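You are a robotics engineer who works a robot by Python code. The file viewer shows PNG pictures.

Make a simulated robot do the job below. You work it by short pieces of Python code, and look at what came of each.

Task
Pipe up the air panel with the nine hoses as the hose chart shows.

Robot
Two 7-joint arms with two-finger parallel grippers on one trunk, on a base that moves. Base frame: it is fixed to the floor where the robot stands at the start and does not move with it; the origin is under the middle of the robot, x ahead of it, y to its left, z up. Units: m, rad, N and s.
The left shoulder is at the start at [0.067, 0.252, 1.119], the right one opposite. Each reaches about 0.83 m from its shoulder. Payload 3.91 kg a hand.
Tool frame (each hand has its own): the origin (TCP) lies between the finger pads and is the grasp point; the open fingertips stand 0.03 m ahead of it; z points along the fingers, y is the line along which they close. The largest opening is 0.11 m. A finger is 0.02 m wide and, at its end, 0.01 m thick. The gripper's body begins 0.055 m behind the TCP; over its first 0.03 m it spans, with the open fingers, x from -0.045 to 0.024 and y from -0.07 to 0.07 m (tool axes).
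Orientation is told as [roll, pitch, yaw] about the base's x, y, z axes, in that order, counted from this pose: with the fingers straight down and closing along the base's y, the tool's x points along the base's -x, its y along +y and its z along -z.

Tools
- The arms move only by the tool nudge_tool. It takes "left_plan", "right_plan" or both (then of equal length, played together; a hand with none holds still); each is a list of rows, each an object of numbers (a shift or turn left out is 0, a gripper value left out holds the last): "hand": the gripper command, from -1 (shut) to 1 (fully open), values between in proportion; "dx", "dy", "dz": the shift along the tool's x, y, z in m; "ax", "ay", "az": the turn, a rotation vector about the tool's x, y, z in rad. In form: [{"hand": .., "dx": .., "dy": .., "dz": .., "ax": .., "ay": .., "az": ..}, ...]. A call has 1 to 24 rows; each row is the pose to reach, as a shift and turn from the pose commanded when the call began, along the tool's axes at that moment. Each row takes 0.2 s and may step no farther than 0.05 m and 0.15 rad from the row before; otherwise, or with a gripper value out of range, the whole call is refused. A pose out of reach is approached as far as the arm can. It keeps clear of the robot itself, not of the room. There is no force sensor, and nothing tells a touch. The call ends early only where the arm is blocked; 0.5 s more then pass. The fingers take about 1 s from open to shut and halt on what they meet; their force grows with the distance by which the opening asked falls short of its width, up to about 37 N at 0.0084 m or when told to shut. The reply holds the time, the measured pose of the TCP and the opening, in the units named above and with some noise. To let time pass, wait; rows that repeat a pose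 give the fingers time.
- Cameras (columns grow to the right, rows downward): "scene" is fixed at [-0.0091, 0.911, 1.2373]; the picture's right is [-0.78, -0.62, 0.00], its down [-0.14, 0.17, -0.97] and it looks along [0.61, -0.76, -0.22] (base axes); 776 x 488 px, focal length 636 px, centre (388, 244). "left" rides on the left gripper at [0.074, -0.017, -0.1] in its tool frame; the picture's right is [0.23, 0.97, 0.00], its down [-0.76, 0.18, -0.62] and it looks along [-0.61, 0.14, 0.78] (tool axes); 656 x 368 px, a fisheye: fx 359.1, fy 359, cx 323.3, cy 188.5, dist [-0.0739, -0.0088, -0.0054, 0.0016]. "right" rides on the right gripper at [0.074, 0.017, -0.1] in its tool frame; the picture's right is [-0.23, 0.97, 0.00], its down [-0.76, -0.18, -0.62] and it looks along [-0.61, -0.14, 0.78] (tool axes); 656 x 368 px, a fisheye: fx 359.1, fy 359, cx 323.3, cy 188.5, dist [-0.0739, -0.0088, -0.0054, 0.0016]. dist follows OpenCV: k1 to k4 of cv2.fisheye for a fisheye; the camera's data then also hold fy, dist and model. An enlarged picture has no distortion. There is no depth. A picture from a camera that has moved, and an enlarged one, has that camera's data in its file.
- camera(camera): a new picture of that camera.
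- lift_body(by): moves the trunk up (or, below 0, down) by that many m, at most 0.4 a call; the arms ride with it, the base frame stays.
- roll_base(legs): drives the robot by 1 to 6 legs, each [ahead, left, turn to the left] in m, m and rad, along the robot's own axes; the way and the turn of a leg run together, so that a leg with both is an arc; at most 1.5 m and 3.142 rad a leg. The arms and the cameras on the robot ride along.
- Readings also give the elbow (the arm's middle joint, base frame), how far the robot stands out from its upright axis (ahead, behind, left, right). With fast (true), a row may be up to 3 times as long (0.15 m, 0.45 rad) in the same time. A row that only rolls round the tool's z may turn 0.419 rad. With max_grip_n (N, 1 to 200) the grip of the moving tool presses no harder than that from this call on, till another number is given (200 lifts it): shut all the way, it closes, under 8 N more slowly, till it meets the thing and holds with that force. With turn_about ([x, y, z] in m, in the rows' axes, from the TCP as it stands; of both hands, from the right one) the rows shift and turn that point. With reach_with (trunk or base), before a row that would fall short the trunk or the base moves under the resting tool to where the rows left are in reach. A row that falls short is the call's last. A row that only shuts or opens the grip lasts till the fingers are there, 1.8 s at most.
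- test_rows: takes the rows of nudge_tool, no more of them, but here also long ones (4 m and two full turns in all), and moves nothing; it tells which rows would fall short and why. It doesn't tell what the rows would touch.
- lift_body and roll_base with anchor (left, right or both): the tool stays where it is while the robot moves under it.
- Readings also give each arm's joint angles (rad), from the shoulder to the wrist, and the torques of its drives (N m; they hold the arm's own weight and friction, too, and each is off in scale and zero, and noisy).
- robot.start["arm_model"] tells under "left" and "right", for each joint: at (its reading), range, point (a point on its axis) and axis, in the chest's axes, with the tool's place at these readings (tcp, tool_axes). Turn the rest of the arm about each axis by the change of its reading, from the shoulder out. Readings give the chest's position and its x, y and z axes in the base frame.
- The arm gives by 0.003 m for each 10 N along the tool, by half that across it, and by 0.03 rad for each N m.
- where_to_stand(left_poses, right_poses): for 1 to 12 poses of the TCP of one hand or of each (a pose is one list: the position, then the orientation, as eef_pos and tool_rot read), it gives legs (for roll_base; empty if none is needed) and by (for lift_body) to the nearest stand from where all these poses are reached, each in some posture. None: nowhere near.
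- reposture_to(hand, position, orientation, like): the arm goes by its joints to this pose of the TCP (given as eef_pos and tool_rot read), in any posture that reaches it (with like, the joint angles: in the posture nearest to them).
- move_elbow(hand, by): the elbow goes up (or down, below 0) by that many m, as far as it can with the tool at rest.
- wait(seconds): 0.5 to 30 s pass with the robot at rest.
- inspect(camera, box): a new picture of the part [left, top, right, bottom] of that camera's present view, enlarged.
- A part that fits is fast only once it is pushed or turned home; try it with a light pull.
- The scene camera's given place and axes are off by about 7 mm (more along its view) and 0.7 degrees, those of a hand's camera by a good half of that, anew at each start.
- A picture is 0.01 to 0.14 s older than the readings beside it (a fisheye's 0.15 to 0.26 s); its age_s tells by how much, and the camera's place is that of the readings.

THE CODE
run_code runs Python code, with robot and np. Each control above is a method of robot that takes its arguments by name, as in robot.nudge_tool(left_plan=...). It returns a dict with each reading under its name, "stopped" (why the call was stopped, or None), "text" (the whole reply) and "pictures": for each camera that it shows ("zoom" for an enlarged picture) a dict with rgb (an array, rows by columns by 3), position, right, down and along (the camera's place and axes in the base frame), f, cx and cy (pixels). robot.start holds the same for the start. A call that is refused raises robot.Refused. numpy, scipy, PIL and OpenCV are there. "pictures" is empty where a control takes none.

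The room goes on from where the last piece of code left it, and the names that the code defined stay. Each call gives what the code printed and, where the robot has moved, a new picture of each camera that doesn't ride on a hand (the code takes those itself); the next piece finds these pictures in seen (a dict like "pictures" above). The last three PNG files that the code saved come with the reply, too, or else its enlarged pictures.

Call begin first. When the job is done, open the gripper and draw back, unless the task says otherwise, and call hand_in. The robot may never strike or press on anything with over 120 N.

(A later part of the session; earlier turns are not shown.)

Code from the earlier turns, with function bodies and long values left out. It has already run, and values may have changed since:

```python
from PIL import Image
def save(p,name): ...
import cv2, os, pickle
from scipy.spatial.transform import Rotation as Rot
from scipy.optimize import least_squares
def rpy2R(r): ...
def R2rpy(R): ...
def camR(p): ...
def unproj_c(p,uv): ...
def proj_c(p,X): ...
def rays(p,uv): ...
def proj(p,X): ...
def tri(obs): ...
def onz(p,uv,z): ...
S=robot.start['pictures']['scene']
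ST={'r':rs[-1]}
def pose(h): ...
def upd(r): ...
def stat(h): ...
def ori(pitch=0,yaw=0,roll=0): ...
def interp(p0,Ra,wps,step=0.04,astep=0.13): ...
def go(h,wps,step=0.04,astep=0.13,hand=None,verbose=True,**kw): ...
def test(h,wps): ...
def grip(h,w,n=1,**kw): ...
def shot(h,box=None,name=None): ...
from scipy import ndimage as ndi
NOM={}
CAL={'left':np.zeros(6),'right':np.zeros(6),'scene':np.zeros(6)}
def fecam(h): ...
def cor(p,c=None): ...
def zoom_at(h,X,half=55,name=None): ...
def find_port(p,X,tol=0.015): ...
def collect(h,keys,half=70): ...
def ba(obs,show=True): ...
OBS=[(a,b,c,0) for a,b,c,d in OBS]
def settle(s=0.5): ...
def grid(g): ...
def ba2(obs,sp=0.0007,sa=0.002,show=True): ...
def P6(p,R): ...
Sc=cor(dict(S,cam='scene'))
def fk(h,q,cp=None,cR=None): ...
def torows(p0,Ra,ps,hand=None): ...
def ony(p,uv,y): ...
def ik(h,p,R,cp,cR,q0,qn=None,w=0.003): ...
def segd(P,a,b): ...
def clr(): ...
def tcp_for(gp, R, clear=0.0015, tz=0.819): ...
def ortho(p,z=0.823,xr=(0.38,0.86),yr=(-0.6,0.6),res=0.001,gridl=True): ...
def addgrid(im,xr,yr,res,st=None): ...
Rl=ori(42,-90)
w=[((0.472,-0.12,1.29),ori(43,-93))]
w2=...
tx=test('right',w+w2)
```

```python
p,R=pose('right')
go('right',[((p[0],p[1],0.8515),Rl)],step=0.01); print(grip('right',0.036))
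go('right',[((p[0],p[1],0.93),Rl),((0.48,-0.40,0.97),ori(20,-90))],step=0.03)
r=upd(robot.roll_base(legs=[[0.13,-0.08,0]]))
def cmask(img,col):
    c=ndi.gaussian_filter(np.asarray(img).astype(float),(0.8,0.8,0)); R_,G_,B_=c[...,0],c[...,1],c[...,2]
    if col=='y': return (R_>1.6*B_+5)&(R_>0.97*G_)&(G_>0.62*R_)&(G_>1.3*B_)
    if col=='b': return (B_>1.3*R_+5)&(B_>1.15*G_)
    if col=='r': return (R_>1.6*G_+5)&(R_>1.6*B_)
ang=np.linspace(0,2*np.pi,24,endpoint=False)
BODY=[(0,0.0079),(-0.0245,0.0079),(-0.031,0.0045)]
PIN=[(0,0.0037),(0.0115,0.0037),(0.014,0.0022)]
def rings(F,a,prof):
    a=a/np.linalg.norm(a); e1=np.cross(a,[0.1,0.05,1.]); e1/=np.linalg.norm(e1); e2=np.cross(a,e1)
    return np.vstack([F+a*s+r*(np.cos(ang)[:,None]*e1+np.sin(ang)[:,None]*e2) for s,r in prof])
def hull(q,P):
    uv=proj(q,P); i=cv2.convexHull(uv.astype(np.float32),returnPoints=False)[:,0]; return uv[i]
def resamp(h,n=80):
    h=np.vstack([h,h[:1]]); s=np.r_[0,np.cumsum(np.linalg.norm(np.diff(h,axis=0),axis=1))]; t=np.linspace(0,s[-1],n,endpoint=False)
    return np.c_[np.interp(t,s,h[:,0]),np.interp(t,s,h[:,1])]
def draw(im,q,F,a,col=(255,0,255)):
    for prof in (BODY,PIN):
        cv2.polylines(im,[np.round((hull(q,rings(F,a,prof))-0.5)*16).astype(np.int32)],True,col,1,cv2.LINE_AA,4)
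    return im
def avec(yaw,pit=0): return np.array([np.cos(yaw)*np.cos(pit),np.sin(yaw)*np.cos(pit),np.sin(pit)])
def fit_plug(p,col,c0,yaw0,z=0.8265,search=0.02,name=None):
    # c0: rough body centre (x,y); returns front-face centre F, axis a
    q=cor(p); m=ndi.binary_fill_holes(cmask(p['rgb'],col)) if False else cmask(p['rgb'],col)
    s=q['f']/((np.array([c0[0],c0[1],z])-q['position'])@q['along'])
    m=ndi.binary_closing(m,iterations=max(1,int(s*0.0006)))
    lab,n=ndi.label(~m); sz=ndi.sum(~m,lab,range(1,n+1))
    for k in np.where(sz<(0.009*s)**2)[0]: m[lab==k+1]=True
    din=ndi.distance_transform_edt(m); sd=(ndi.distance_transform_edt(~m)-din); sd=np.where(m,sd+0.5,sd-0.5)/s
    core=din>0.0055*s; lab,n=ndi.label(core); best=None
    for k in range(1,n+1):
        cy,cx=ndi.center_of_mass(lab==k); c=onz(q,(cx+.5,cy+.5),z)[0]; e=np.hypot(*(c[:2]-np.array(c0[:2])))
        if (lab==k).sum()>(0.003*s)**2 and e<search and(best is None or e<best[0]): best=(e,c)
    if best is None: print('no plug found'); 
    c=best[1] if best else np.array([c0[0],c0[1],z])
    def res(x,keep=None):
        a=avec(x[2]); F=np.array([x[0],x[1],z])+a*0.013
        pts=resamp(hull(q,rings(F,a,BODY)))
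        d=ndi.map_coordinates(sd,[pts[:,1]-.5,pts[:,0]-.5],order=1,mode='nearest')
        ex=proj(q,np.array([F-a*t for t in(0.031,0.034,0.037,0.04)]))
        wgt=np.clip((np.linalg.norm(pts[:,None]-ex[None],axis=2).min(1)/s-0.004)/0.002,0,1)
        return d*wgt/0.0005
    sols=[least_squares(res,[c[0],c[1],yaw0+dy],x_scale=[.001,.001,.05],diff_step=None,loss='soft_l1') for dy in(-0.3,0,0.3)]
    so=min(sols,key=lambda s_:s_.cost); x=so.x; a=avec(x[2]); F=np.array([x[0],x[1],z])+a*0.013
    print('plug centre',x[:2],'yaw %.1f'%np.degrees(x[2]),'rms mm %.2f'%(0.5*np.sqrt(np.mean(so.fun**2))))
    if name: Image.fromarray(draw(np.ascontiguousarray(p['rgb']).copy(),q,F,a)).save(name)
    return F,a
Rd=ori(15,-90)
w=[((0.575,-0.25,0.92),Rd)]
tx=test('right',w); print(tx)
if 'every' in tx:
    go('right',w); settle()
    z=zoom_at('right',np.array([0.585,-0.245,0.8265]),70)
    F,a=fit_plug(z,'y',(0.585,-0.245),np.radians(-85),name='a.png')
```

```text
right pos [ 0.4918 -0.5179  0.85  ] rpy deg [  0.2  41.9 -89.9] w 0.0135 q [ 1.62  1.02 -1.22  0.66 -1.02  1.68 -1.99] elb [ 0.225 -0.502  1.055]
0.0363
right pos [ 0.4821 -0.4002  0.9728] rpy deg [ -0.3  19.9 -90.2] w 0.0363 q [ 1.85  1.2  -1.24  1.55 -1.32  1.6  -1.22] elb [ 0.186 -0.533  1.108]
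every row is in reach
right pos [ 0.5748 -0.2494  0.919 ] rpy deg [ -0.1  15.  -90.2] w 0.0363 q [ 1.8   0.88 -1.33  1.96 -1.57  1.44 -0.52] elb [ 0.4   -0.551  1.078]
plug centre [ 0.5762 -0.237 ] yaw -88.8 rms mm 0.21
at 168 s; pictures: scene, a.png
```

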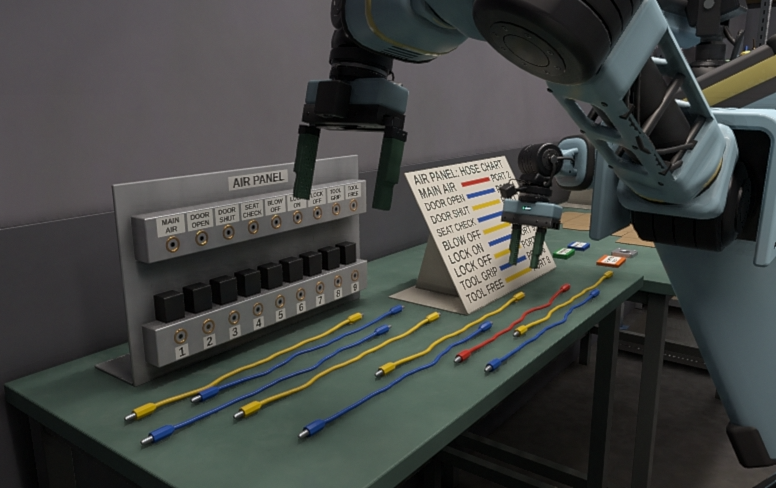

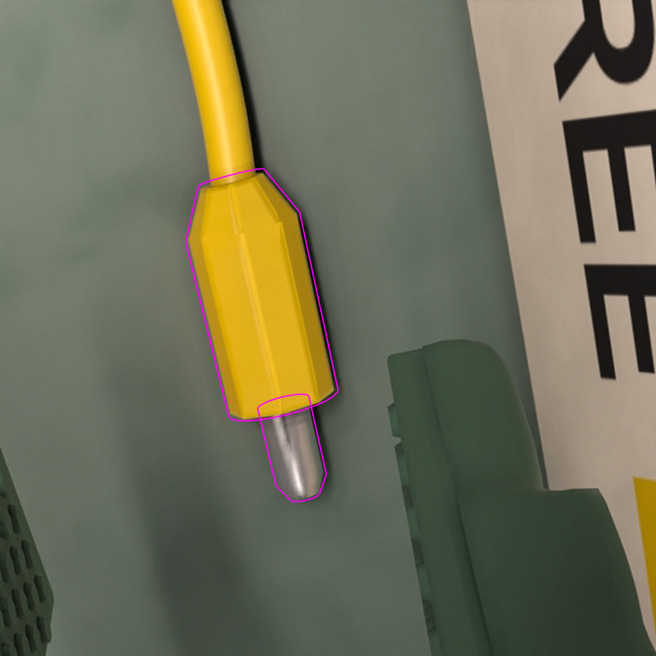

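```python
go('right',[((0.54,-0.2,1.05),ori(5,-70))])
views=[((0.56,-0.05,1.12),ori(-30,0)),((0.62,0.05,1.10),ori(-35,10)),((0.66,0.06,1.02),ori(-45,5)),((0.64,0.1,1.05),ori(-35,-25)),((0.66,0.06,1.12),ori(-20,0,20)),((0.62,0.0,1.1),ori(-40,25,0))]
for v in views:
    tx=test('right',[v])
    if 'every row' not in tx: print(tx); continue
    if not go('right',[v]): break
    settle(0.6)
    print(collect('right',['L3','L5','L7','L9','U3','U5','U7','U9']))
x,sd=ba2(OBS); print(x[:4],x[8:14],x[14:20],x[20:26],sep='\n'); print(sd[:4],sd[14:20])
```

```text
right pos [ 0.5392 -0.2003  1.052 ] rpy deg [  0.    4.8 -69.8] w 0.0363 q [ 2.08  0.66 -1.26  1.97 -1.36  1.79 -0.57] elb [ 0.448 -0.491  1.15 ]
right pos [ 0.5603 -0.0501  1.1193] rpy deg [  0.4 -30.   -0.3] w 0.0363 q [ 2.42  0.22 -1.45  1.89 -1.69  1.7  -1.49] elb [ 0.478 -0.357  1.249]
['L1', 'U1', 'L2', 'U2', 'L3', 'U3', 'L4', 'L5', 'L6', 'L7', 'L8', 'L9', 'U4', 'U5', 'U6', 'U7', 'U8']
right pos [0.6211 0.0492 1.0988] rpy deg [ -0.3 -34.6  10.3] w 0.0363 q [ 2.36 -0.02 -1.52  1.53 -1.86  1.52 -1.75] elb [ 0.484 -0.274  1.23 ]
['L1', 'U1', 'L2', 'U2', 'L3', 'U3', 'L4', 'U4', 'L5', 'L6', 'L7', 'L8', 'L9', 'U5', 'U6', 'U8']
right pos [0.6595 0.0599 1.0199] rpy deg [  0.1 -45.1   5. ] w 0.0363 q [ 2.25 -0.08 -1.71  1.51 -2.16  1.4  -1.54] elb [ 0.494 -0.26   1.19 ]
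['L1', 'U1', 'L2', 'U2', 'L3', 'U3', 'L4', 'U4', 'L5', 'L6', 'L7', 'L8', 'L9', 'U5', 'U6']
right hand would fall short: row 1 (row 1: the arm would meet the robot's body; short by 0.03 m and 0.314 rad; no clear posture reaches the last pose from here; it does with the base 0.071 m ahead and 0.071 to the left; it does with the tool turned by [0.192, -0.087, 0.157] rad about the base axes; with reach_with the robot looks for a place from which the rows are in reach)
right pos [0.6588 0.0594 1.1209] rpy deg [ 20.1 -19.7  -0.1] w 0.0363 q [ 2.26 -0.   -1.36  1.26 -1.65  1.4  -1.9 ] elb [ 0.494 -0.283  1.205]
['L2', 'L3', 'U3', 'L4', 'U4', 'L5', 'L6', 'L7', 'L9', 'U5', 'U7', 'U8']
right pos [0.6223 0.0001 1.1002] rpy deg [  0. -40.  25.] w 0.0363 q [ 2.31  0.22 -1.5   1.8  -1.94  1.36 -1.94] elb [ 0.488 -0.356  1.216]
['L1', 'U1', 'L2', 'U2', 'L3', 'L4', 'L5', 'L6', 'L7', 'L8', 'L9', 'U3', 'U4', 'U5', 'U8']
0 scene 15 sd [0.12 0.01] 
1 left 11 sd [0.23 0.45] [ 0.8 -0.6 -0.3 -1.3  1.   1.3]
2 left 12 sd [0.12 0.12] [ 0.7 -0.2 -0.7  0.5 -2.  -1.3]
3 left 7 sd [0.09 0.17] [ 0.1 -0.6  0.7 -0.9  0.7 -0.3]
4 left 13 sd [0.08 0.09] [ 0.1  0.9 -1.   1.4  1.3  1.6]
5 left 14 sd [0.08 0.08] [-0.4  0.   0.1 -0.2 -0.8  0.5]
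6 left 12 sd [0.09 0.08] [-1.  -0.2  0.5 -1.6 -0.4 -1.2]
7 left 16 sd [0.1  0.13] [-0.   0.8 -0.1  0.1  0.2 -1.4]
8 left 15 sd [0.11 0.13] [-0.2 -0.1  0.7  1.5 -0.6  0.7]
9 right 17 sd [0.14 0.19] [ 0.7  0.5 -0.2  0.3  1.2  0. ]
10 right 16 sd [0.07 0.15] [-0.8  0.1  0.5  1.2  0.1  1.1]
11 right 15 sd [0.16 0.16] [ 0.7  0.4  0.6  1.  -0.6 -0.1]
12 right 12 sd [0.12 0.14] [-0.5 -0.1  0.  -1.4 -0.1  0.2]
13 right 15 sd [0.1  0.09] [-0.1 -1.1 -0.9 -1.  -0.3 -1.6]
[0.8011 0.2137 0.889  0.029 ]
[ 0.0046 -0.0014 -0.0001 -0.0066 -0.0048 -0.0006]
[ 0.0015  0.0007  0.0017  0.0018  0.0032 -0.0041]
[ 0.0057 -0.0025  0.0002  0.0106 -0.0009  0.0102]
[0.0008 0.0009 0.001  0.0019] [0.001  0.0009 0.0009 0.0014 0.0009 0.0017]
at 179 s; pictures: scene, 375_zoom.png, 376_zoom.png, 377_zoom.png
```

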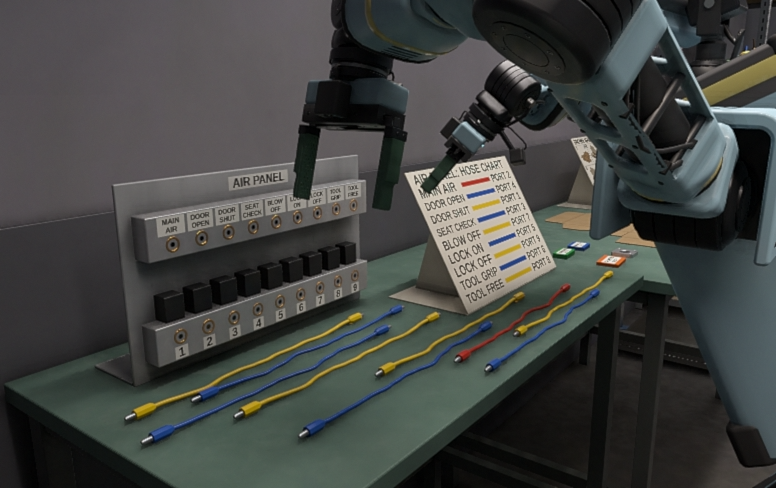

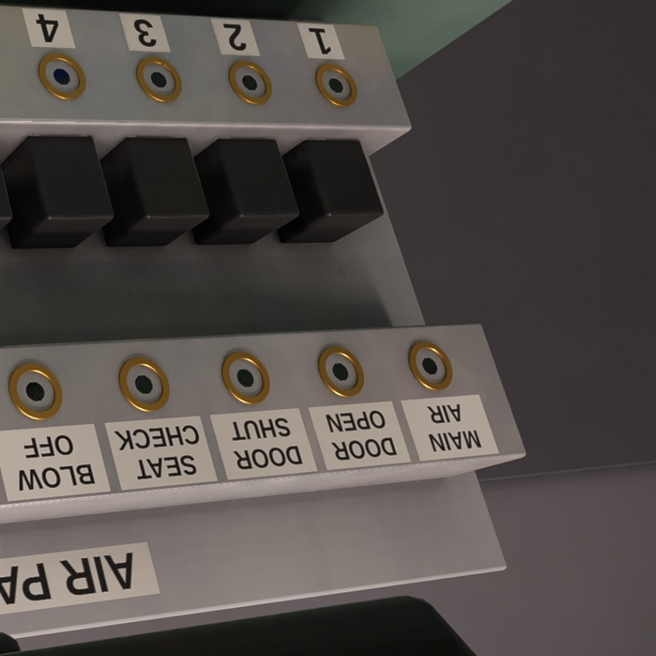

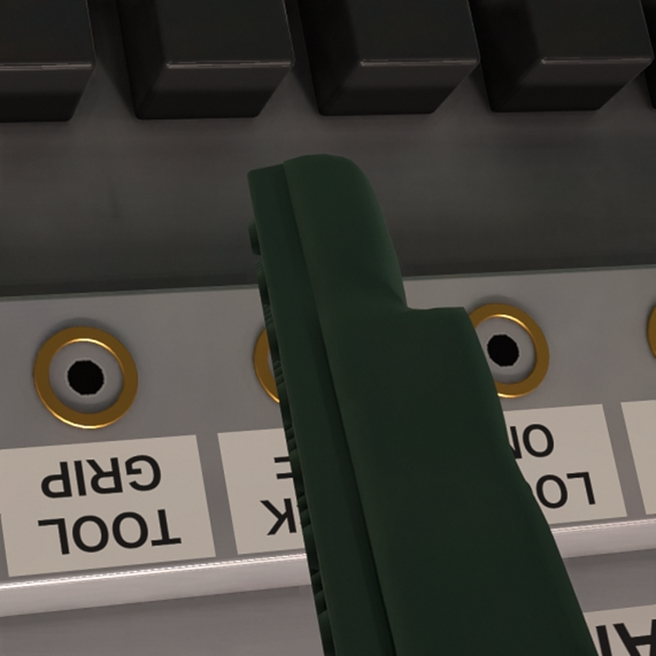

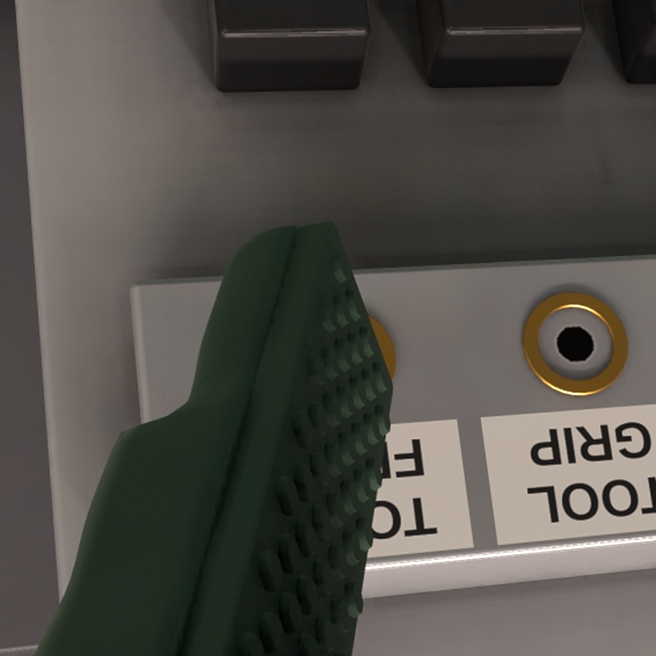

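```python
G=x[:8].copy(); PORT=grid(G); CAL['left']=x[8:14].copy(); CAL['right']=x[14:20].copy(); CAL['scene']=x[20:26].copy(); Sc=cor(dict(S,cam='scene'))
a_=np.array([o[0]['tR'].T@(o[0]['position']-o[0]['tp']) for o in OBS if o[0]['cam']=='right']); NOM['right']=(a_.mean(0),NOM['right'][1])
def pickR(col,c0,yaw0=-90,th=15,open_=0.034):
    R=ori(th,yaw0); w=[((c0[0],c0[1]-0.01,0.92),R)]
    tx=test('right',w)
    if 'every' not in tx: print(tx); return None
    if not go('right',w,verbose=False): return None
    settle()
    z=zoom_at('right',np.array([c0[0],c0[1],0.8265]),70)
    F,a=fit_plug(z,col,c0,np.radians(yaw0),name='a.png')
    R=ori(th,np.degrees(np.arctan2(a[1],a[0]))); T=tcp_for(F-a*0.013,R,0.002)
    if abs(ST['r']['right_gripper_width']-open_)>0.004: grip('right',open_)
    if not go('right',[(T+[0,0,0.02],R)],step=0.03,verbose=False): return None
    if not go('right',[(T,R)],step=0.01): return None
    print('grip',grip('right',0,max_grip_n=20)); return T,R
def dropR(xy,R,z):
    go('right',[((xy[0],xy[1],z),R)],step=0.01,verbose=False); grip('right',0.034)
    go('right',[((xy[0],xy[1],0.92),R)],step=0.03)
go('right',[((0.56,-0.1,1.12),ori(-10,-30)),((0.55,-0.22,1.02),ori(10,-80))])
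o=pickR('y',(0.577,-0.237))
if o:
    T,R=o; R=ori(15,-90)
    go('right',[((0.575,T[1]-0.01,T[2]+0.008),R),((0.572,-0.40,T[2]+0.008),R),((0.572,-0.525,T[2]+0.006),R)],step=0.02)
    dropR((0.572,-0.527),R,T[2]+0.001)
```

```text
right pos [ 0.5499 -0.219   1.0188] rpy deg [ -0.2  10.1 -80. ] w 0.0363 q [ 2.27  0.79 -1.58  1.99 -1.28  1.49 -0.54] elb [ 0.42  -0.527  1.178]
plug centre [ 0.5777 -0.2335] yaw -89.1 rms mm 0.20
right pos [ 0.5778 -0.2408  0.8521] rpy deg [  0.   15.  -89.3] w 0.0363 q [ 1.95  0.84 -1.71  1.91 -1.58  1.16 -0.54] elb [ 0.41  -0.544  1.096]
grip 0.0137
right pos [ 0.5727 -0.5259  0.8575] rpy deg [  0.1  15.  -89.8] w 0.0137 q [ 1.88  1.32 -1.64  1.6  -1.36  1.28 -1.36] elb [ 0.276 -0.629  1.112]
right pos [ 0.5704 -0.5275  0.9204] rpy deg [  0.4  15.1 -89.7] w 0.0335 q [ 1.96  1.36 -1.55  1.63 -1.34  1.44 -1.33] elb [ 0.267 -0.633  1.124]
at 194 s; pictures: scene, a.png
```

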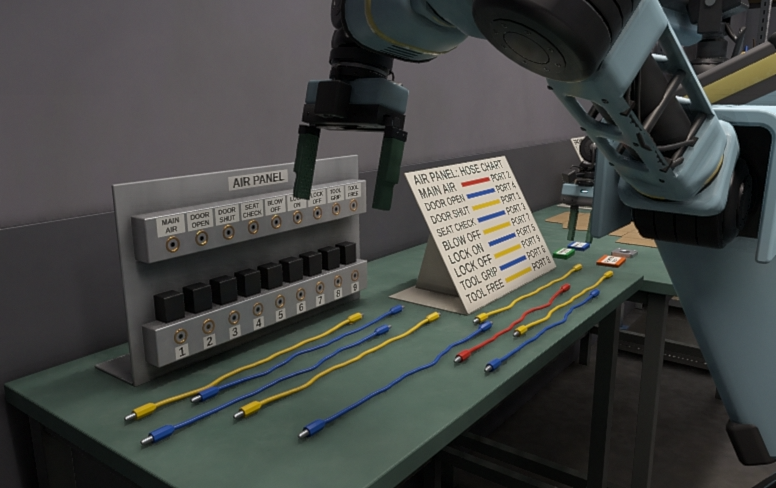

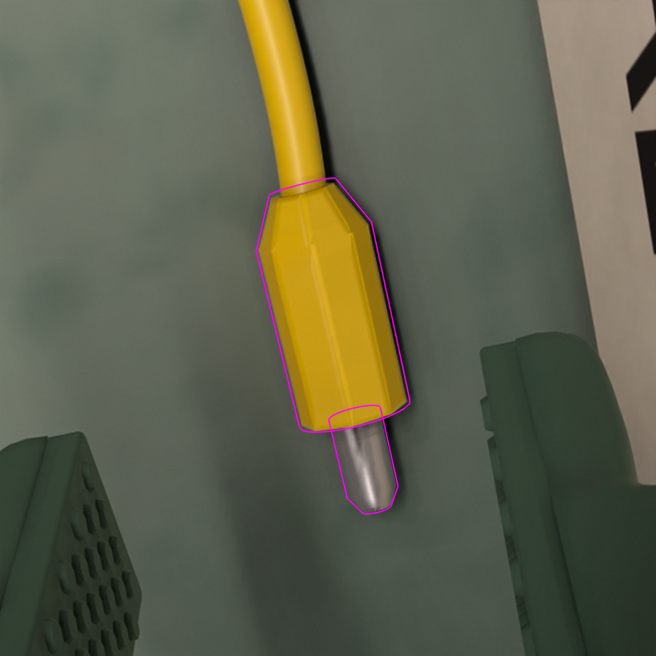

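```python
o=pickR('b',(0.541,-0.045),-88,open_=0.03)
if o:
    T,R=o; R=ori(15,-90)
    go('right',[((T[0],T[1]-0.005,T[2]+0.02),R),((0.543,-0.30,T[2]+0.02),R),((0.543,-0.525,T[2]+0.015),R)],step=0.02)
    dropR((0.543,-0.527),R,T[2]+0.001)
    go('right',[((0.55,-0.3,0.95),R),((0.59,-0.04,0.95),R)])
    z=shot('scene',[340,230,640,420]); Image.fromarray(ortho(z,0.8245,(0.38,0.8),(-0.6,0.15))).save('b.png')
```

```text
plug centre [ 0.543  -0.0412] yaw -88.2 rms mm 0.30
right pos [ 0.543  -0.0476  0.8524] rpy deg [  0.1  15.2 -88.3] w 0.0335 q [ 1.95  0.34 -1.74  1.81 -1.68  1.14 -0.12] elb [ 0.49  -0.397  1.092]
grip 0.0135
right pos [ 0.5418 -0.5262  0.8698] rpy deg [ -0.2  14.8 -90.2] w 0.0135 q [ 1.94  1.42 -1.66  1.73 -1.37  1.3  -1.32] elb [ 0.247 -0.637  1.119]
right pos [ 0.5426 -0.5273  0.9211] rpy deg [  0.1  15.2 -89.6] w 0.0336 q [ 1.99  1.44 -1.57  1.74 -1.33  1.44 -1.3 ] elb [ 0.239 -0.639  1.123]
right pos [ 0.5909 -0.0398  0.9469] rpy deg [  0.   15.  -90.2] w 0.0336 q [ 2.04  0.3  -1.56  1.65 -1.52  1.32 -0.22] elb [ 0.497 -0.383  1.13 ]
at 213 s; pictures: scene, a.png, b.png
```

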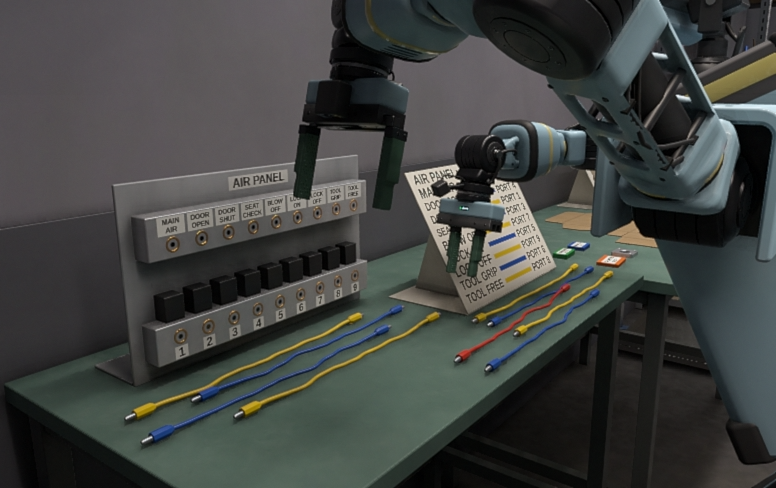

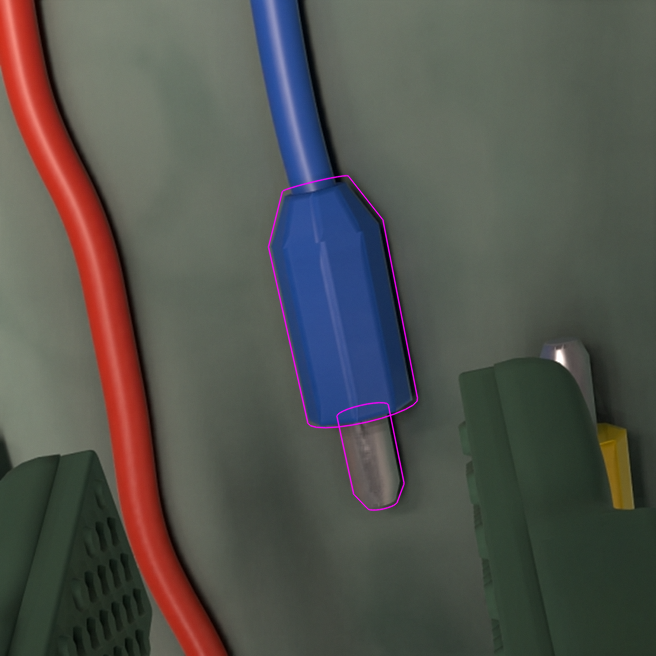

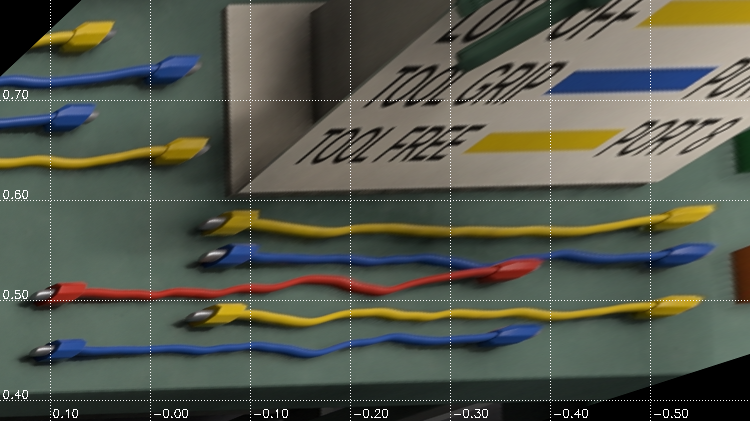

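```python
go('right',[((0.60,-0.02,0.95),ori(-10,-88))])
o=pickR('y',(0.643,-0.025),-88,th=-10,open_=0.034)
if o:
    T,R=o; z0=T[2]
    go('right',[((T[0]-0.005,T[1]+0.005,z0+0.02),R),((0.575,-0.02,z0+0.02),ori(-5,-100)),((0.565,-0.10,z0+0.025),ori(5,-92)),((0.585,-0.25,z0+0.025),ori(10,-90)),((0.59,-0.45,z0+0.02),ori(10,-90))],step=0.02)
    settle(); z=shot('scene',[340,230,640,420],'b.png'); pr=shot('right',name='r.png')
```

```text
right pos [ 0.6008 -0.0213  0.9509] rpy deg [ -0.3 -10.4 -88.1] w 0.0336 q [ 2.15 -0.02 -1.69  1.33 -1.48  1.66 -0.27] elb [ 0.498 -0.274  1.161]
plug centre [ 0.647  -0.0196] yaw -89.3 rms mm 0.35
right pos [ 0.6477 -0.0156  0.8523] rpy deg [ -0.3 -10.  -89.6] w 0.0336 q [ 1.98 -0.12 -1.78  1.01 -1.6   1.52 -0.43] elb [ 0.496 -0.24   1.102]
grip 0.0137
right pos [ 0.5875 -0.4495  0.8701] rpy deg [  0.3  10.  -90.4] w 0.0137 q [ 1.98  1.21 -1.7   1.74 -1.48  1.29 -1.06] elb [ 0.314 -0.612  1.12 ]
at 226 s; pictures: scene, a.png, b.png, r.png
```

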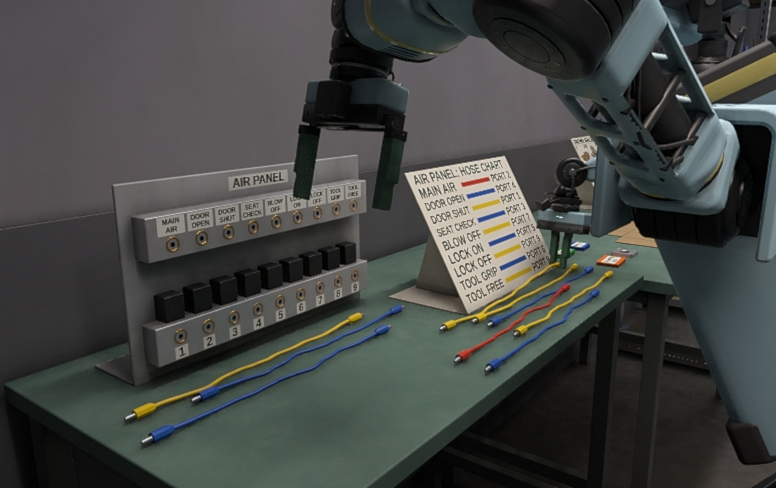

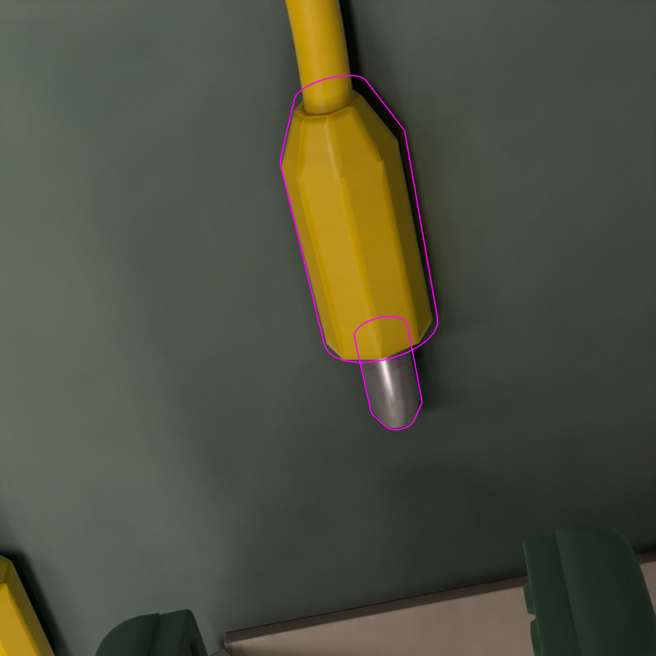

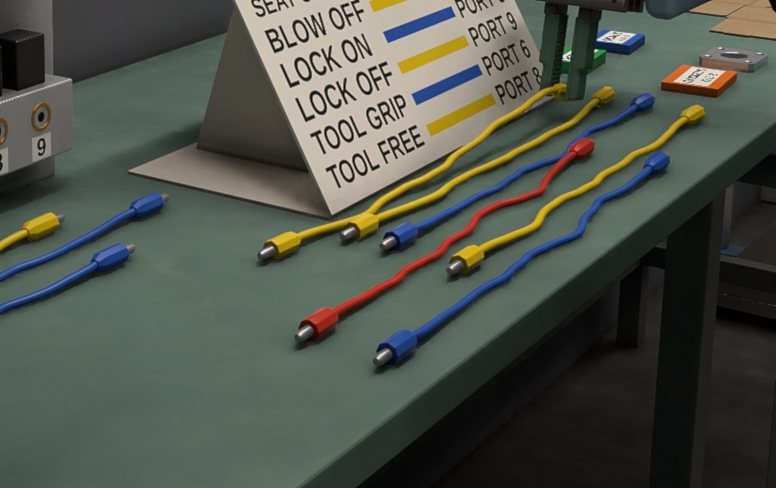

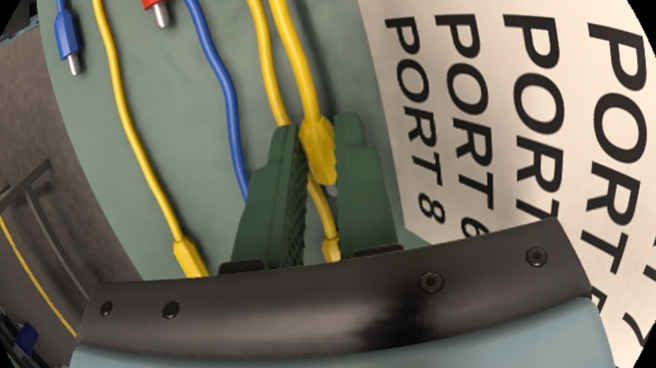

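```python
R=ori(10,-90)
go('right',[((0.592,-0.452,z0+0.007),R)],step=0.01); print(grip('right',0.022))
go('right',[((0.588,-0.452,0.93),R),((0.52,-0.42,1.05),R),((0.48,-0.38,1.15),ori(0,-60))],step=0.03)
z=shot('scene',[340,230,640,420],'b.png')
stat('left'); print(ST['r']['robot x, y, heading'])
for k in ['L1','L4','L9','U1','U4','U9']:
    P=PORT[k]+np.array([-0.028,0,0.024])
    print(k,test('left',[((0.6,0.35,1.0),ori(-30,45)),((0.65,0.3,1.0),ori(-30,0)),(P,ori(-30,1.6))]))
```

```text
right pos [ 0.5933 -0.4523  0.8619] rpy deg [ -0.1  10.4 -89.9] w 0.0137 q [ 1.96  1.19 -1.7   1.7  -1.47  1.27 -1.09] elb [ 0.318 -0.609  1.115]
0.0214
right pos [ 0.4797 -0.3793  1.149 ] rpy deg [ -0.3  -0.2 -60. ] w 0.0214 q [ 2.53  1.14 -1.43  2.06 -1.09  1.98 -1.06] elb [ 0.313 -0.603  1.207]
left pos [0.4756 0.3977 1.1502] rpy deg [  0.2 -15.3  89.6] w 0.1102 q [ 0.5   2.1   0.29  1.99 -1.2   1.74 -1.1 ] elb [0.193 0.475 1.303]
[0.1013, -0.0608, 0.0]
L1 every row is in reach
L4 every row is in reach
L9 left hand would fall short: row 6 (row 6: joint 1, 2 at its end (1 is at the shoulder); short by 0.098 m and 0.0 rad; another posture of the arm reaches the last pose; with reach_with the robot looks for a place from which the rows are in reach)
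U1 every row is in reach
U4 every row is in reach
U9 left hand would fall short: row 6 (row 6: joint 2 at its end (1 is at the shoulder); short by 0.099 m and 0.0 rad; another posture of the arm reaches the last pose; with reach_with the robot looks for a place from which the rows are in reach)
at 230 s; pictures: scene, b.png
```

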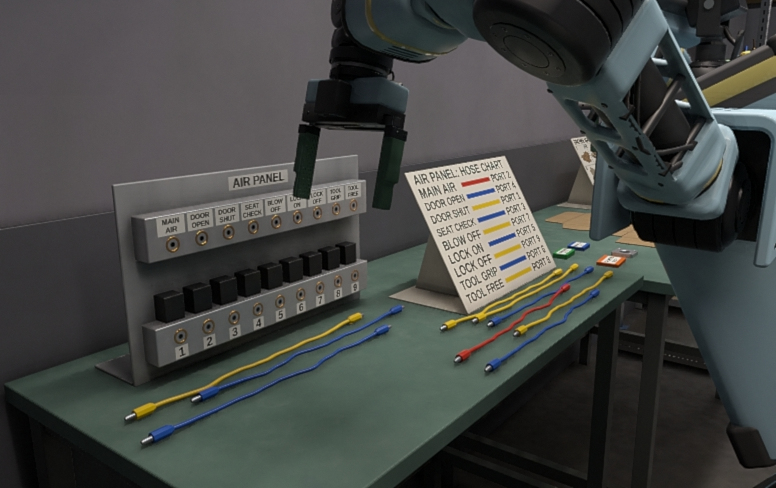

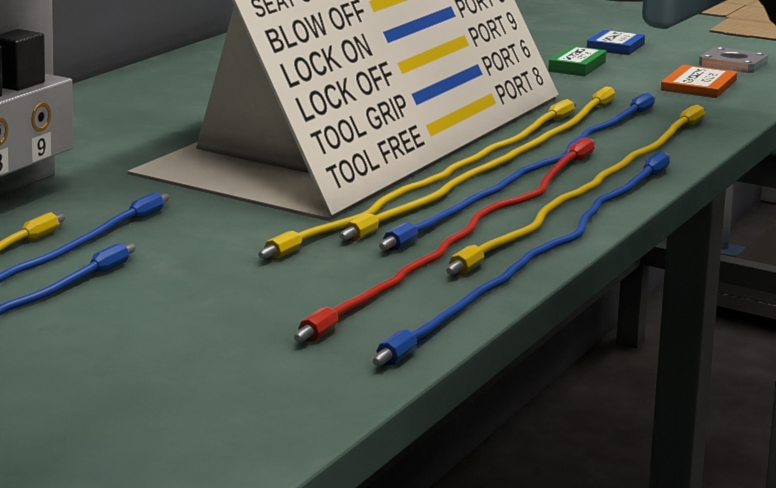

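```python
go('left',[((0.56,0.40,1.17),ori(-15,90))])
p,R=pose('left')
qq,e=ik('left',p,R,np.array(ST['r']['chest position']),np.array(ST['r']['chest axes']).T,np.array([2.6,1.2,-1.7,1.8,-1.4,1.9,-1.1])); print(qq,e)
r=upd(robot.reposture_to(hand='left',position=[float(a) for a in p],orientation=[float(a) for a in R2rpy(R)],like=[float(a) for a in qq])); stat('left')
print(grip('left',0.034))
w=[((0.68,0.50,1.0),ori(-5,90)),((0.72,0.52,0.91),ori(-5,90))]
tx=test('left',w); print(tx)
if 'every' in tx:
    go('left',w); settle()
    z=zoom_at('left',np.array([0.742,0.50,0.8265]),70)
    F,a=fit_plug(z,'y',(0.742,0.50),np.radians(90),name='a.png')
```

```text
left pos [0.5612 0.4008 1.1687] rpy deg [  0.2 -14.8  89.6] w 0.1102 q [ 0.18  2.3   0.43  1.65 -1.13  1.64 -1.24] elb [0.263 0.433 1.336]
[ 2.8718  1.0997 -1.9712  1.6454 -1.4315  2.0071 -1.1328] 4.767731039656861e-05
left pos [0.5631 0.401  1.1695] rpy deg [  0.3 -14.4  89.7] w 0.1102 q [ 2.86  1.1  -1.96  1.64 -1.43  2.01 -1.13] elb [0.3   0.476 1.247]
0.0337
every row is in reach
left pos [0.7176 0.5195 0.9107] rpy deg [-0.2 -4.9 90.1] w 0.0337 q [ 2.11  0.78 -1.94  0.58 -1.35  1.41 -1.79] elb [0.426 0.407 1.131]
plug centre [0.743  0.5103] yaw 92.4 rms mm 0.38
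at 242 s; pictures: scene, a.png
```

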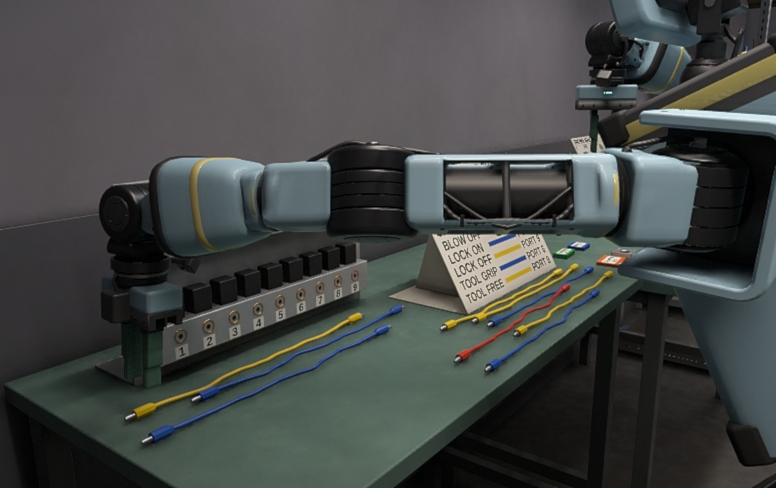

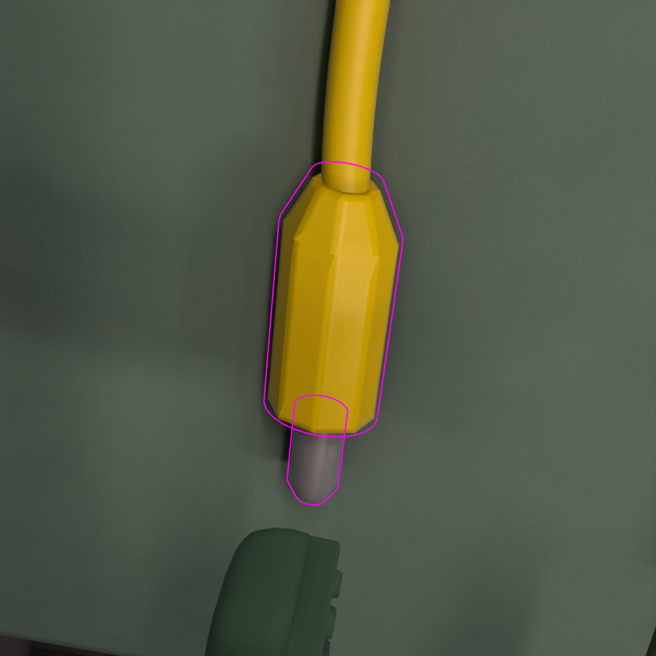

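```python
z_y1=z; zs_y1=zoom_at('scene',F,40)
R=ori(-5,92); T=tcp_for(F-a*0.013,R,0.002); print(T)
w=[(T+[0,0,0.03],R),(T,R)]
tx=test('left',w); print(tx)
if 'every' in tx:
    go('left',w[:1],step=0.02); go('left',w[1:],step=0.01)
    print(grip('left',0,max_grip_n=20))
    go('left',[(T+[-0.01,0,0.05],R),((0.66,0.49,0.93),ori(-5,100)),((0.595,0.47,0.89),ori(-5,112)),((0.59,0.47,T[2]+0.001),ori(-5,112))],step=0.02)
    print(grip('left',0.034))
    go('left',[((0.59,0.47,0.90),ori(-5,112)),((0.57,0.50,0.91),ori(-15,112))],step=0.025); settle()
    z=zoom_at('left',np.array([0.59,0.47,0.8265]),70)
    F,a=fit_plug(z,'y',(0.59,0.47),np.radians(112),name='a.png')
    zs=zoom_at('scene',F,40); Image.fromarray(draw(np.array(zs['rgb']),cor(zs),F,a)).save('b.png')
```

```text
[0.743  0.508  0.8518]
left hand would fall short: row 1, 2 (row 1: the arm is stretched; short by 0.015 m and 0.017 rad; the last pose is in reach with the trunk moved by -0.05 m; with reach_with the robot looks for a place from which the rows are in reach)
at 242 s; pictures: scene, 440_zoom.png
```

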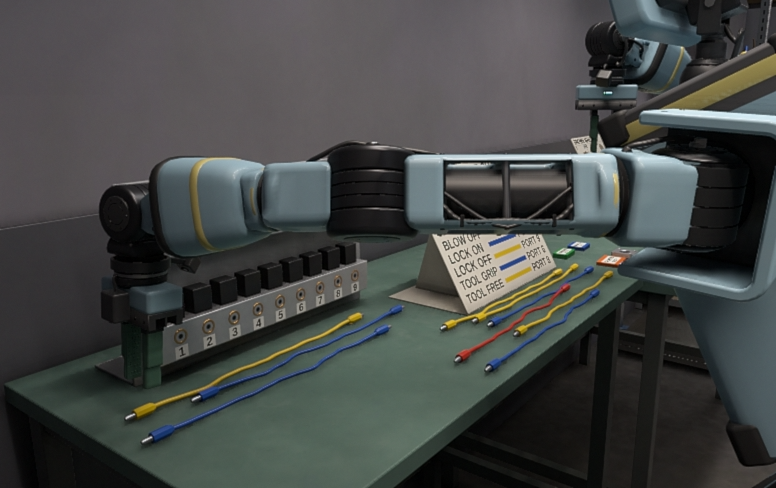

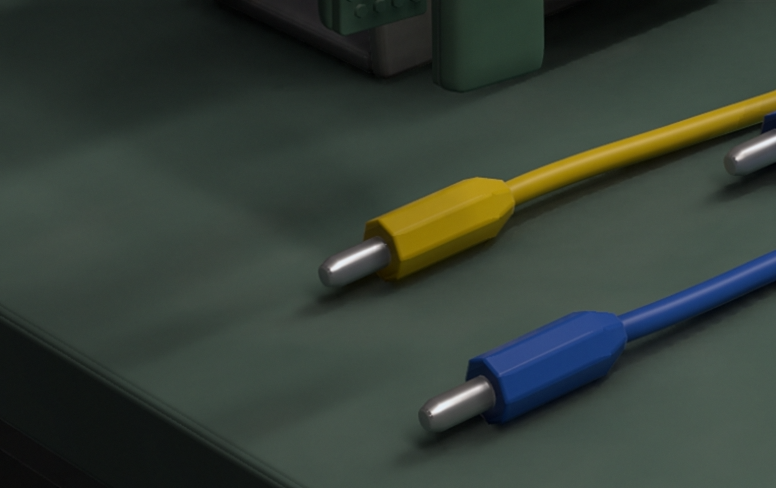

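```python
def sdf(p,col,s):
    m=cmask(p['rgb'],col); m=ndi.binary_closing(m,iterations=max(1,int(s*0.0006)))
    lab,n=ndi.label(~m); sz=ndi.sum(~m,lab,range(1,n+1))
    for k in np.where(sz<(0.009*s)**2)[0]: m[lab==k+1]=True
    sd=ndi.distance_transform_edt(~m)-ndi.distance_transform_edt(m); return np.where(m,sd+0.5,sd-0.5)/s
V=[]
for p in (z_y1,zs_y1):
    q=cor(p); s=q['f']/((F-q['position'])@q['along']); V.append((q,s,sdf(p,'y',s)))
def res(x):
    a=avec(x[3],x[4]); F=x[:3]; prof=[(0,x[5]),(-x[6],x[5]),(-x[7],x[8])]; out=[]
    for q,s,sd in V:
        pts=resamp(hull(q,rings(F,a,prof))); d=ndi.map_coordinates(sd,[pts[:,1]-.5,pts[:,0]-.5],order=1,mode='nearest')
        ex=proj(q,np.array([F-a*t for t in(0.031,0.034,0.037,0.04)]+([F+a*t for t in (0.004,0.007,0.01)] if q['cam']=='scene' else [])))
        out+=list(d*np.clip((np.linalg.norm(pts[:,None]-ex[None],axis=2).min(1)/s-0.0035)/0.001,0,1)/0.0003)
    return np.array(out+[(x[8]-0.0042)/0.0003])
so=least_squares(res,np.r_[F,np.radians(92),0,0.0075,0.024,0.03,0.0042],x_scale=[.001]*3+[.05]*2+[.001]*4,loss='soft_l1'); print(so.x*1000,np.sqrt(np.mean(so.fun**2))*0.3)
xx=so.x; BODY=[(0,xx[5]),(-xx[6],xx[5]),(-xx[7],xx[8])]; PIN=[(0,0.0035),(0.012,0.0035),(0.0148,0.002)]
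ims=[]
for p in (z_y1,zs_y1):
    q=cor(p); c=proj(q,xx[:3]-0.007*avec(xx[3]))[0].astype(int); im=draw(np.array(p['rgb']),q,xx[:3],avec(xx[3],xx[4]))
    hh=200 if p['cam']=='left' else 120
    ims.append(cv2.resize(im[c[1]-hh:c[1]+hh,c[0]-hh:c[0]+hh],(600,600),interpolation=cv2.INTER_CUBIC))
Image.fromarray(np.hstack(ims)).save('a.png')
r=upd(robot.roll_base(legs=[[0.05,0.06,0]],anchor='left')); stat('left'); print(r['robot x, y, heading'])
```

```text
[ 742.4498  524.0274  824.8234 1615.7157   -4.7874    7.659    23.6031   29.8023    4.403 ] 0.15319328105996746
left pos [0.7181 0.5197 0.9106] rpy deg [-0.3 -5.  90.1] w 0.0337 q [ 2.26  1.02 -2.03  1.23 -1.46  1.36 -1.39] elb [0.416 0.522 1.16 ]
[0.1547, 0.0017, -0.007]
at 244 s; pictures: scene, a.png
```

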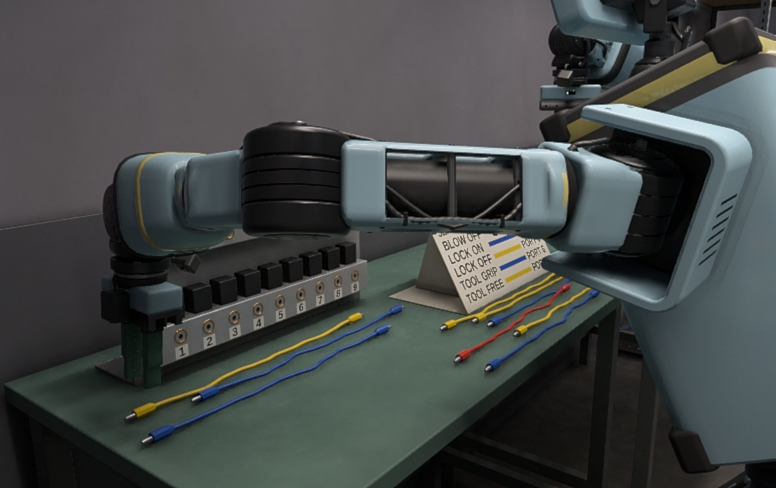

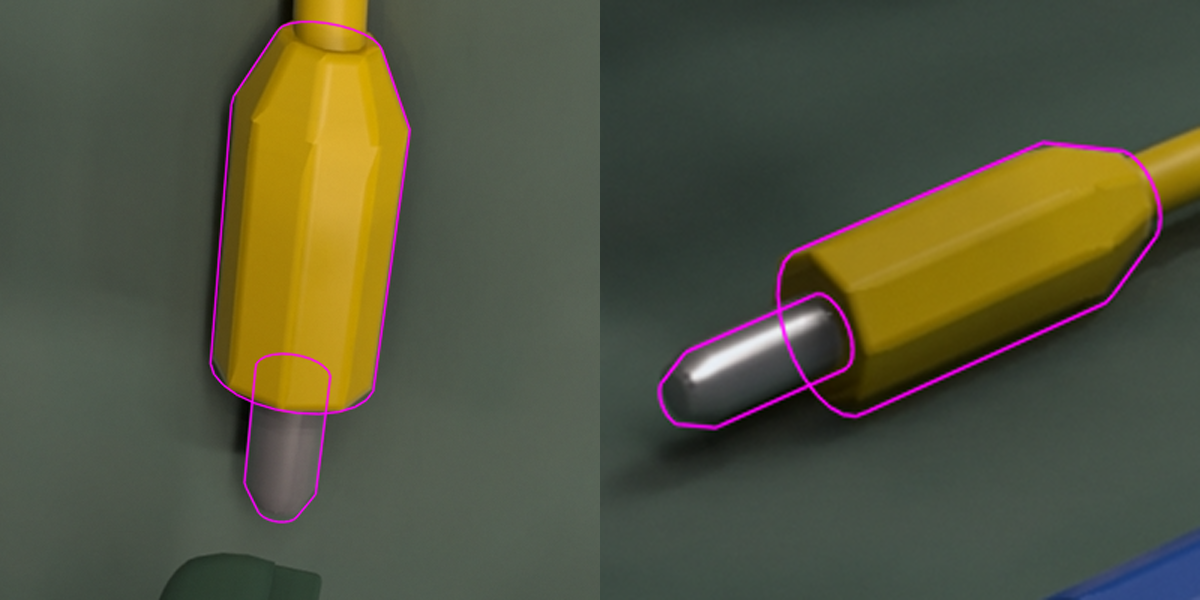

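```python
BODY=[(0,0.00765),(-0.0238,0.00765),(-0.030,0.0044)]; PIN=[(0,0.0035),(0.012,0.0035),(0.0148,0.002)]
ZP=0.826
F=xx[:3].copy(); a=avec(xx[3]); F[2]=ZP
R=ori(-5,92); T=tcp_for(F-a*0.013,R,0.0015); print(T)
w=[(T+[0,0,0.03],R),(T,R)]
tx=test('left',w); print(tx)
if 'every' in tx:
    go('left',w[:1],step=0.02); go('left',w[1:],step=0.01)
    print(grip('left',0,max_grip_n=20))
    go('left',[(T+[-0.01,0,0.05],R),((0.66,0.49,0.93),ori(-5,100)),((0.595,0.47,0.89),ori(-5,112)),((0.59,0.47,T[2]+0.001),ori(-5,112))],step=0.02)
    print(grip('left',0.034))
    go('left',[((0.59,0.47,0.90),ori(-5,112)),((0.585,0.475,0.91),ori(-10,112))],step=0.025); settle()
    z=zoom_at('left',np.array([0.59,0.47,ZP]),70)
    F,a=fit_plug(z,'y',(0.59,0.47),np.radians(112),z=ZP,name='a.png')
```

```text
[0.7431 0.5087 0.8513]
every row is in reach
left pos [0.7449 0.5081 0.8815] rpy deg [-0.3 -4.9 92.2] w 0.0337 q [ 2.17  0.92 -2.01  1.08 -1.43  1.31 -1.39] elb [0.443 0.498 1.142]
left pos [0.7417 0.5087 0.8497] rpy deg [ 0.2 -5.  91.8] w 0.0339 q [ 2.1   0.9  -2.01  1.06 -1.43  1.27 -1.4 ] elb [0.451 0.498 1.127]
0.0133
left pos [0.592  0.4707 0.8538] rpy deg [  0.2  -5.1 111.9] w 0.0133 q [ 2.19  1.33 -2.03  1.83 -1.67  1.33 -0.67] elb [0.328 0.565 1.138]
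0.0336
left pos [0.5837 0.4746 0.9098] rpy deg [ -0.1 -10.  112. ] w 0.0336 q [ 2.28  1.35 -1.96  1.88 -1.68  1.54 -0.65] elb [0.32  0.571 1.148]
plug centre [0.5912 0.4736] yaw 117.4 rms mm 0.33
at 253 s; pictures: scene, a.png
```

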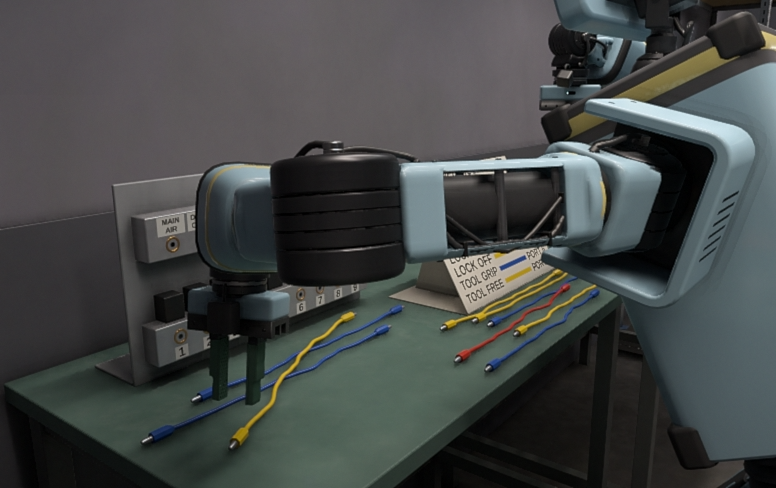

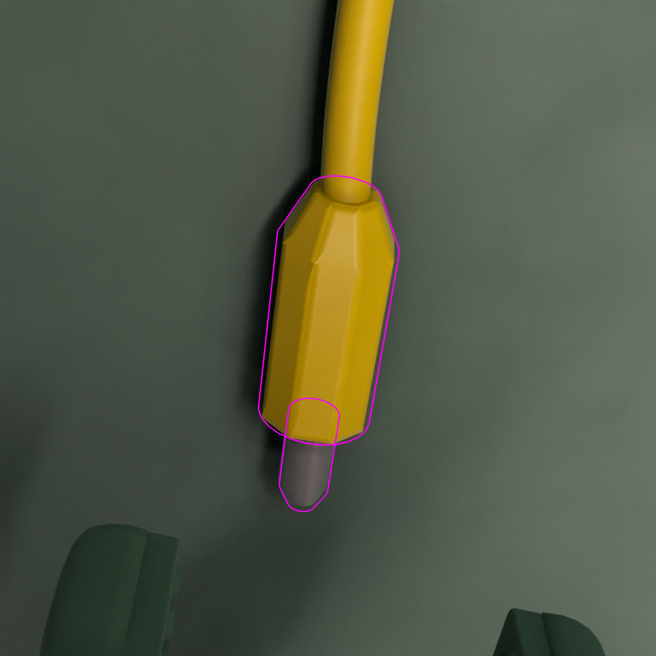

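```python
CMD={}
_upd=upd
def base_pose(h):
    pm,Rm=pose(h)
    if h in CMD:
        p,R=CMD[h]; e=Rot.from_matrix(R.T@Rm).as_rotvec()
        if np.linalg.norm(p-pm)<0.004 and np.linalg.norm(e)<0.025:
            return p+0.3*(pm-p),R@Rot.from_rotvec(0.3*e).as_matrix()
    return pm,Rm
def go(h,wps,step=0.04,astep=0.13,hand=None,verbose=True,**kw):
    p0,Ra=base_pose(h)
    ps=interp(p0,Ra,wps,step,astep)
    while ps:
        ch,ps=ps[:22],ps[22:]
        r=upd(robot.nudge_tool(**{h+'_plan':torows(p0,Ra,ch,hand)},**kw))
        pm,Rm=pose(h); CMD[h]=ch[-1]
        e=np.linalg.norm(pm-ch[-1][0]); ea=np.linalg.norm(Rot.from_matrix(Rm.T@ch[-1][1]).as_rotvec())
        if r.get('stopped') or e>0.008 or ea>0.05:
            print('DEVIATION',e,ea); print(r['text']); CMD.pop(h); return False
        p0,Ra=ch[-1]
    if verbose: stat(h)
    return True
def rel(h,d,rv=(0,0,0),step=0.004,about=None,**kw):
    p0,Ra=CMD.get(h,pose(h)); Q=Rot.from_rotvec(rv).as_matrix(); about=p0 if about is None else about
    p1=about+Q@(p0-about)+np.array(d); R1=Q@Ra
    r=upd(robot.nudge_tool(**{h+'_plan':torows(p0,Ra,interp(p0,Ra,[(p1,R1)],step,0.05))},**kw)); CMD[h]=(p1,R1); return r
def safe(h,w,**kw):
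    tx=test(h,w)
    if 'every' not in tx: print(tx); return False
    return go(h,w,**kw)
TH=30; INH={}
def graspL(F,a,col,open_=0.032,fwd=0.028,zt=0.8505):
    yaw=np.degrees(np.arctan2(a[1],a[0])); R=ori(-TH,yaw); T=F-a*fwd; T[2]=zt
    if abs(ST['r']['left_gripper_width']-open_)>0.0035: grip('left',open_)
    if not safe('left',[(T+[0,0,0.025],R)],step=0.025,verbose=False): return False
    if not go('left',[(T,R)],step=0.009,verbose=False): return False
    w=grip('left',0,max_grip_n=200); settle(); print('width',ST['r']['left_gripper_width']); stat('left')
    INH.update(F=R.T@(F-T),a=R.T@a,col=col); return True
graspL(F,a,'y')
rel('left',(0,0,0.02),step=0.01); settle()
tp,tR=pose('left'); Fw=tp+tR@INH['F']; aw=tR@INH['a']
z=zoom_at('left',Fw,42); Image.fromarray(draw(np.array(z['rgb']),cor(z),Fw,aw)).save('a.png')
zs=zoom_at('scene',Fw,40); Image.fromarray(draw(np.array(zs['rgb']),cor(zs),Fw,aw)).save('b.png')
```

```text
width 0.0125
left pos [0.5973 0.4598 0.851 ] rpy deg [  0.1 -30.  117.3] w 0.0125 q [ 2.17  1.06 -2.1   1.75 -1.78  1.63 -0.37] elb [0.406 0.527 1.141]
at 258 s; pictures: scene, a.png, b.png
```

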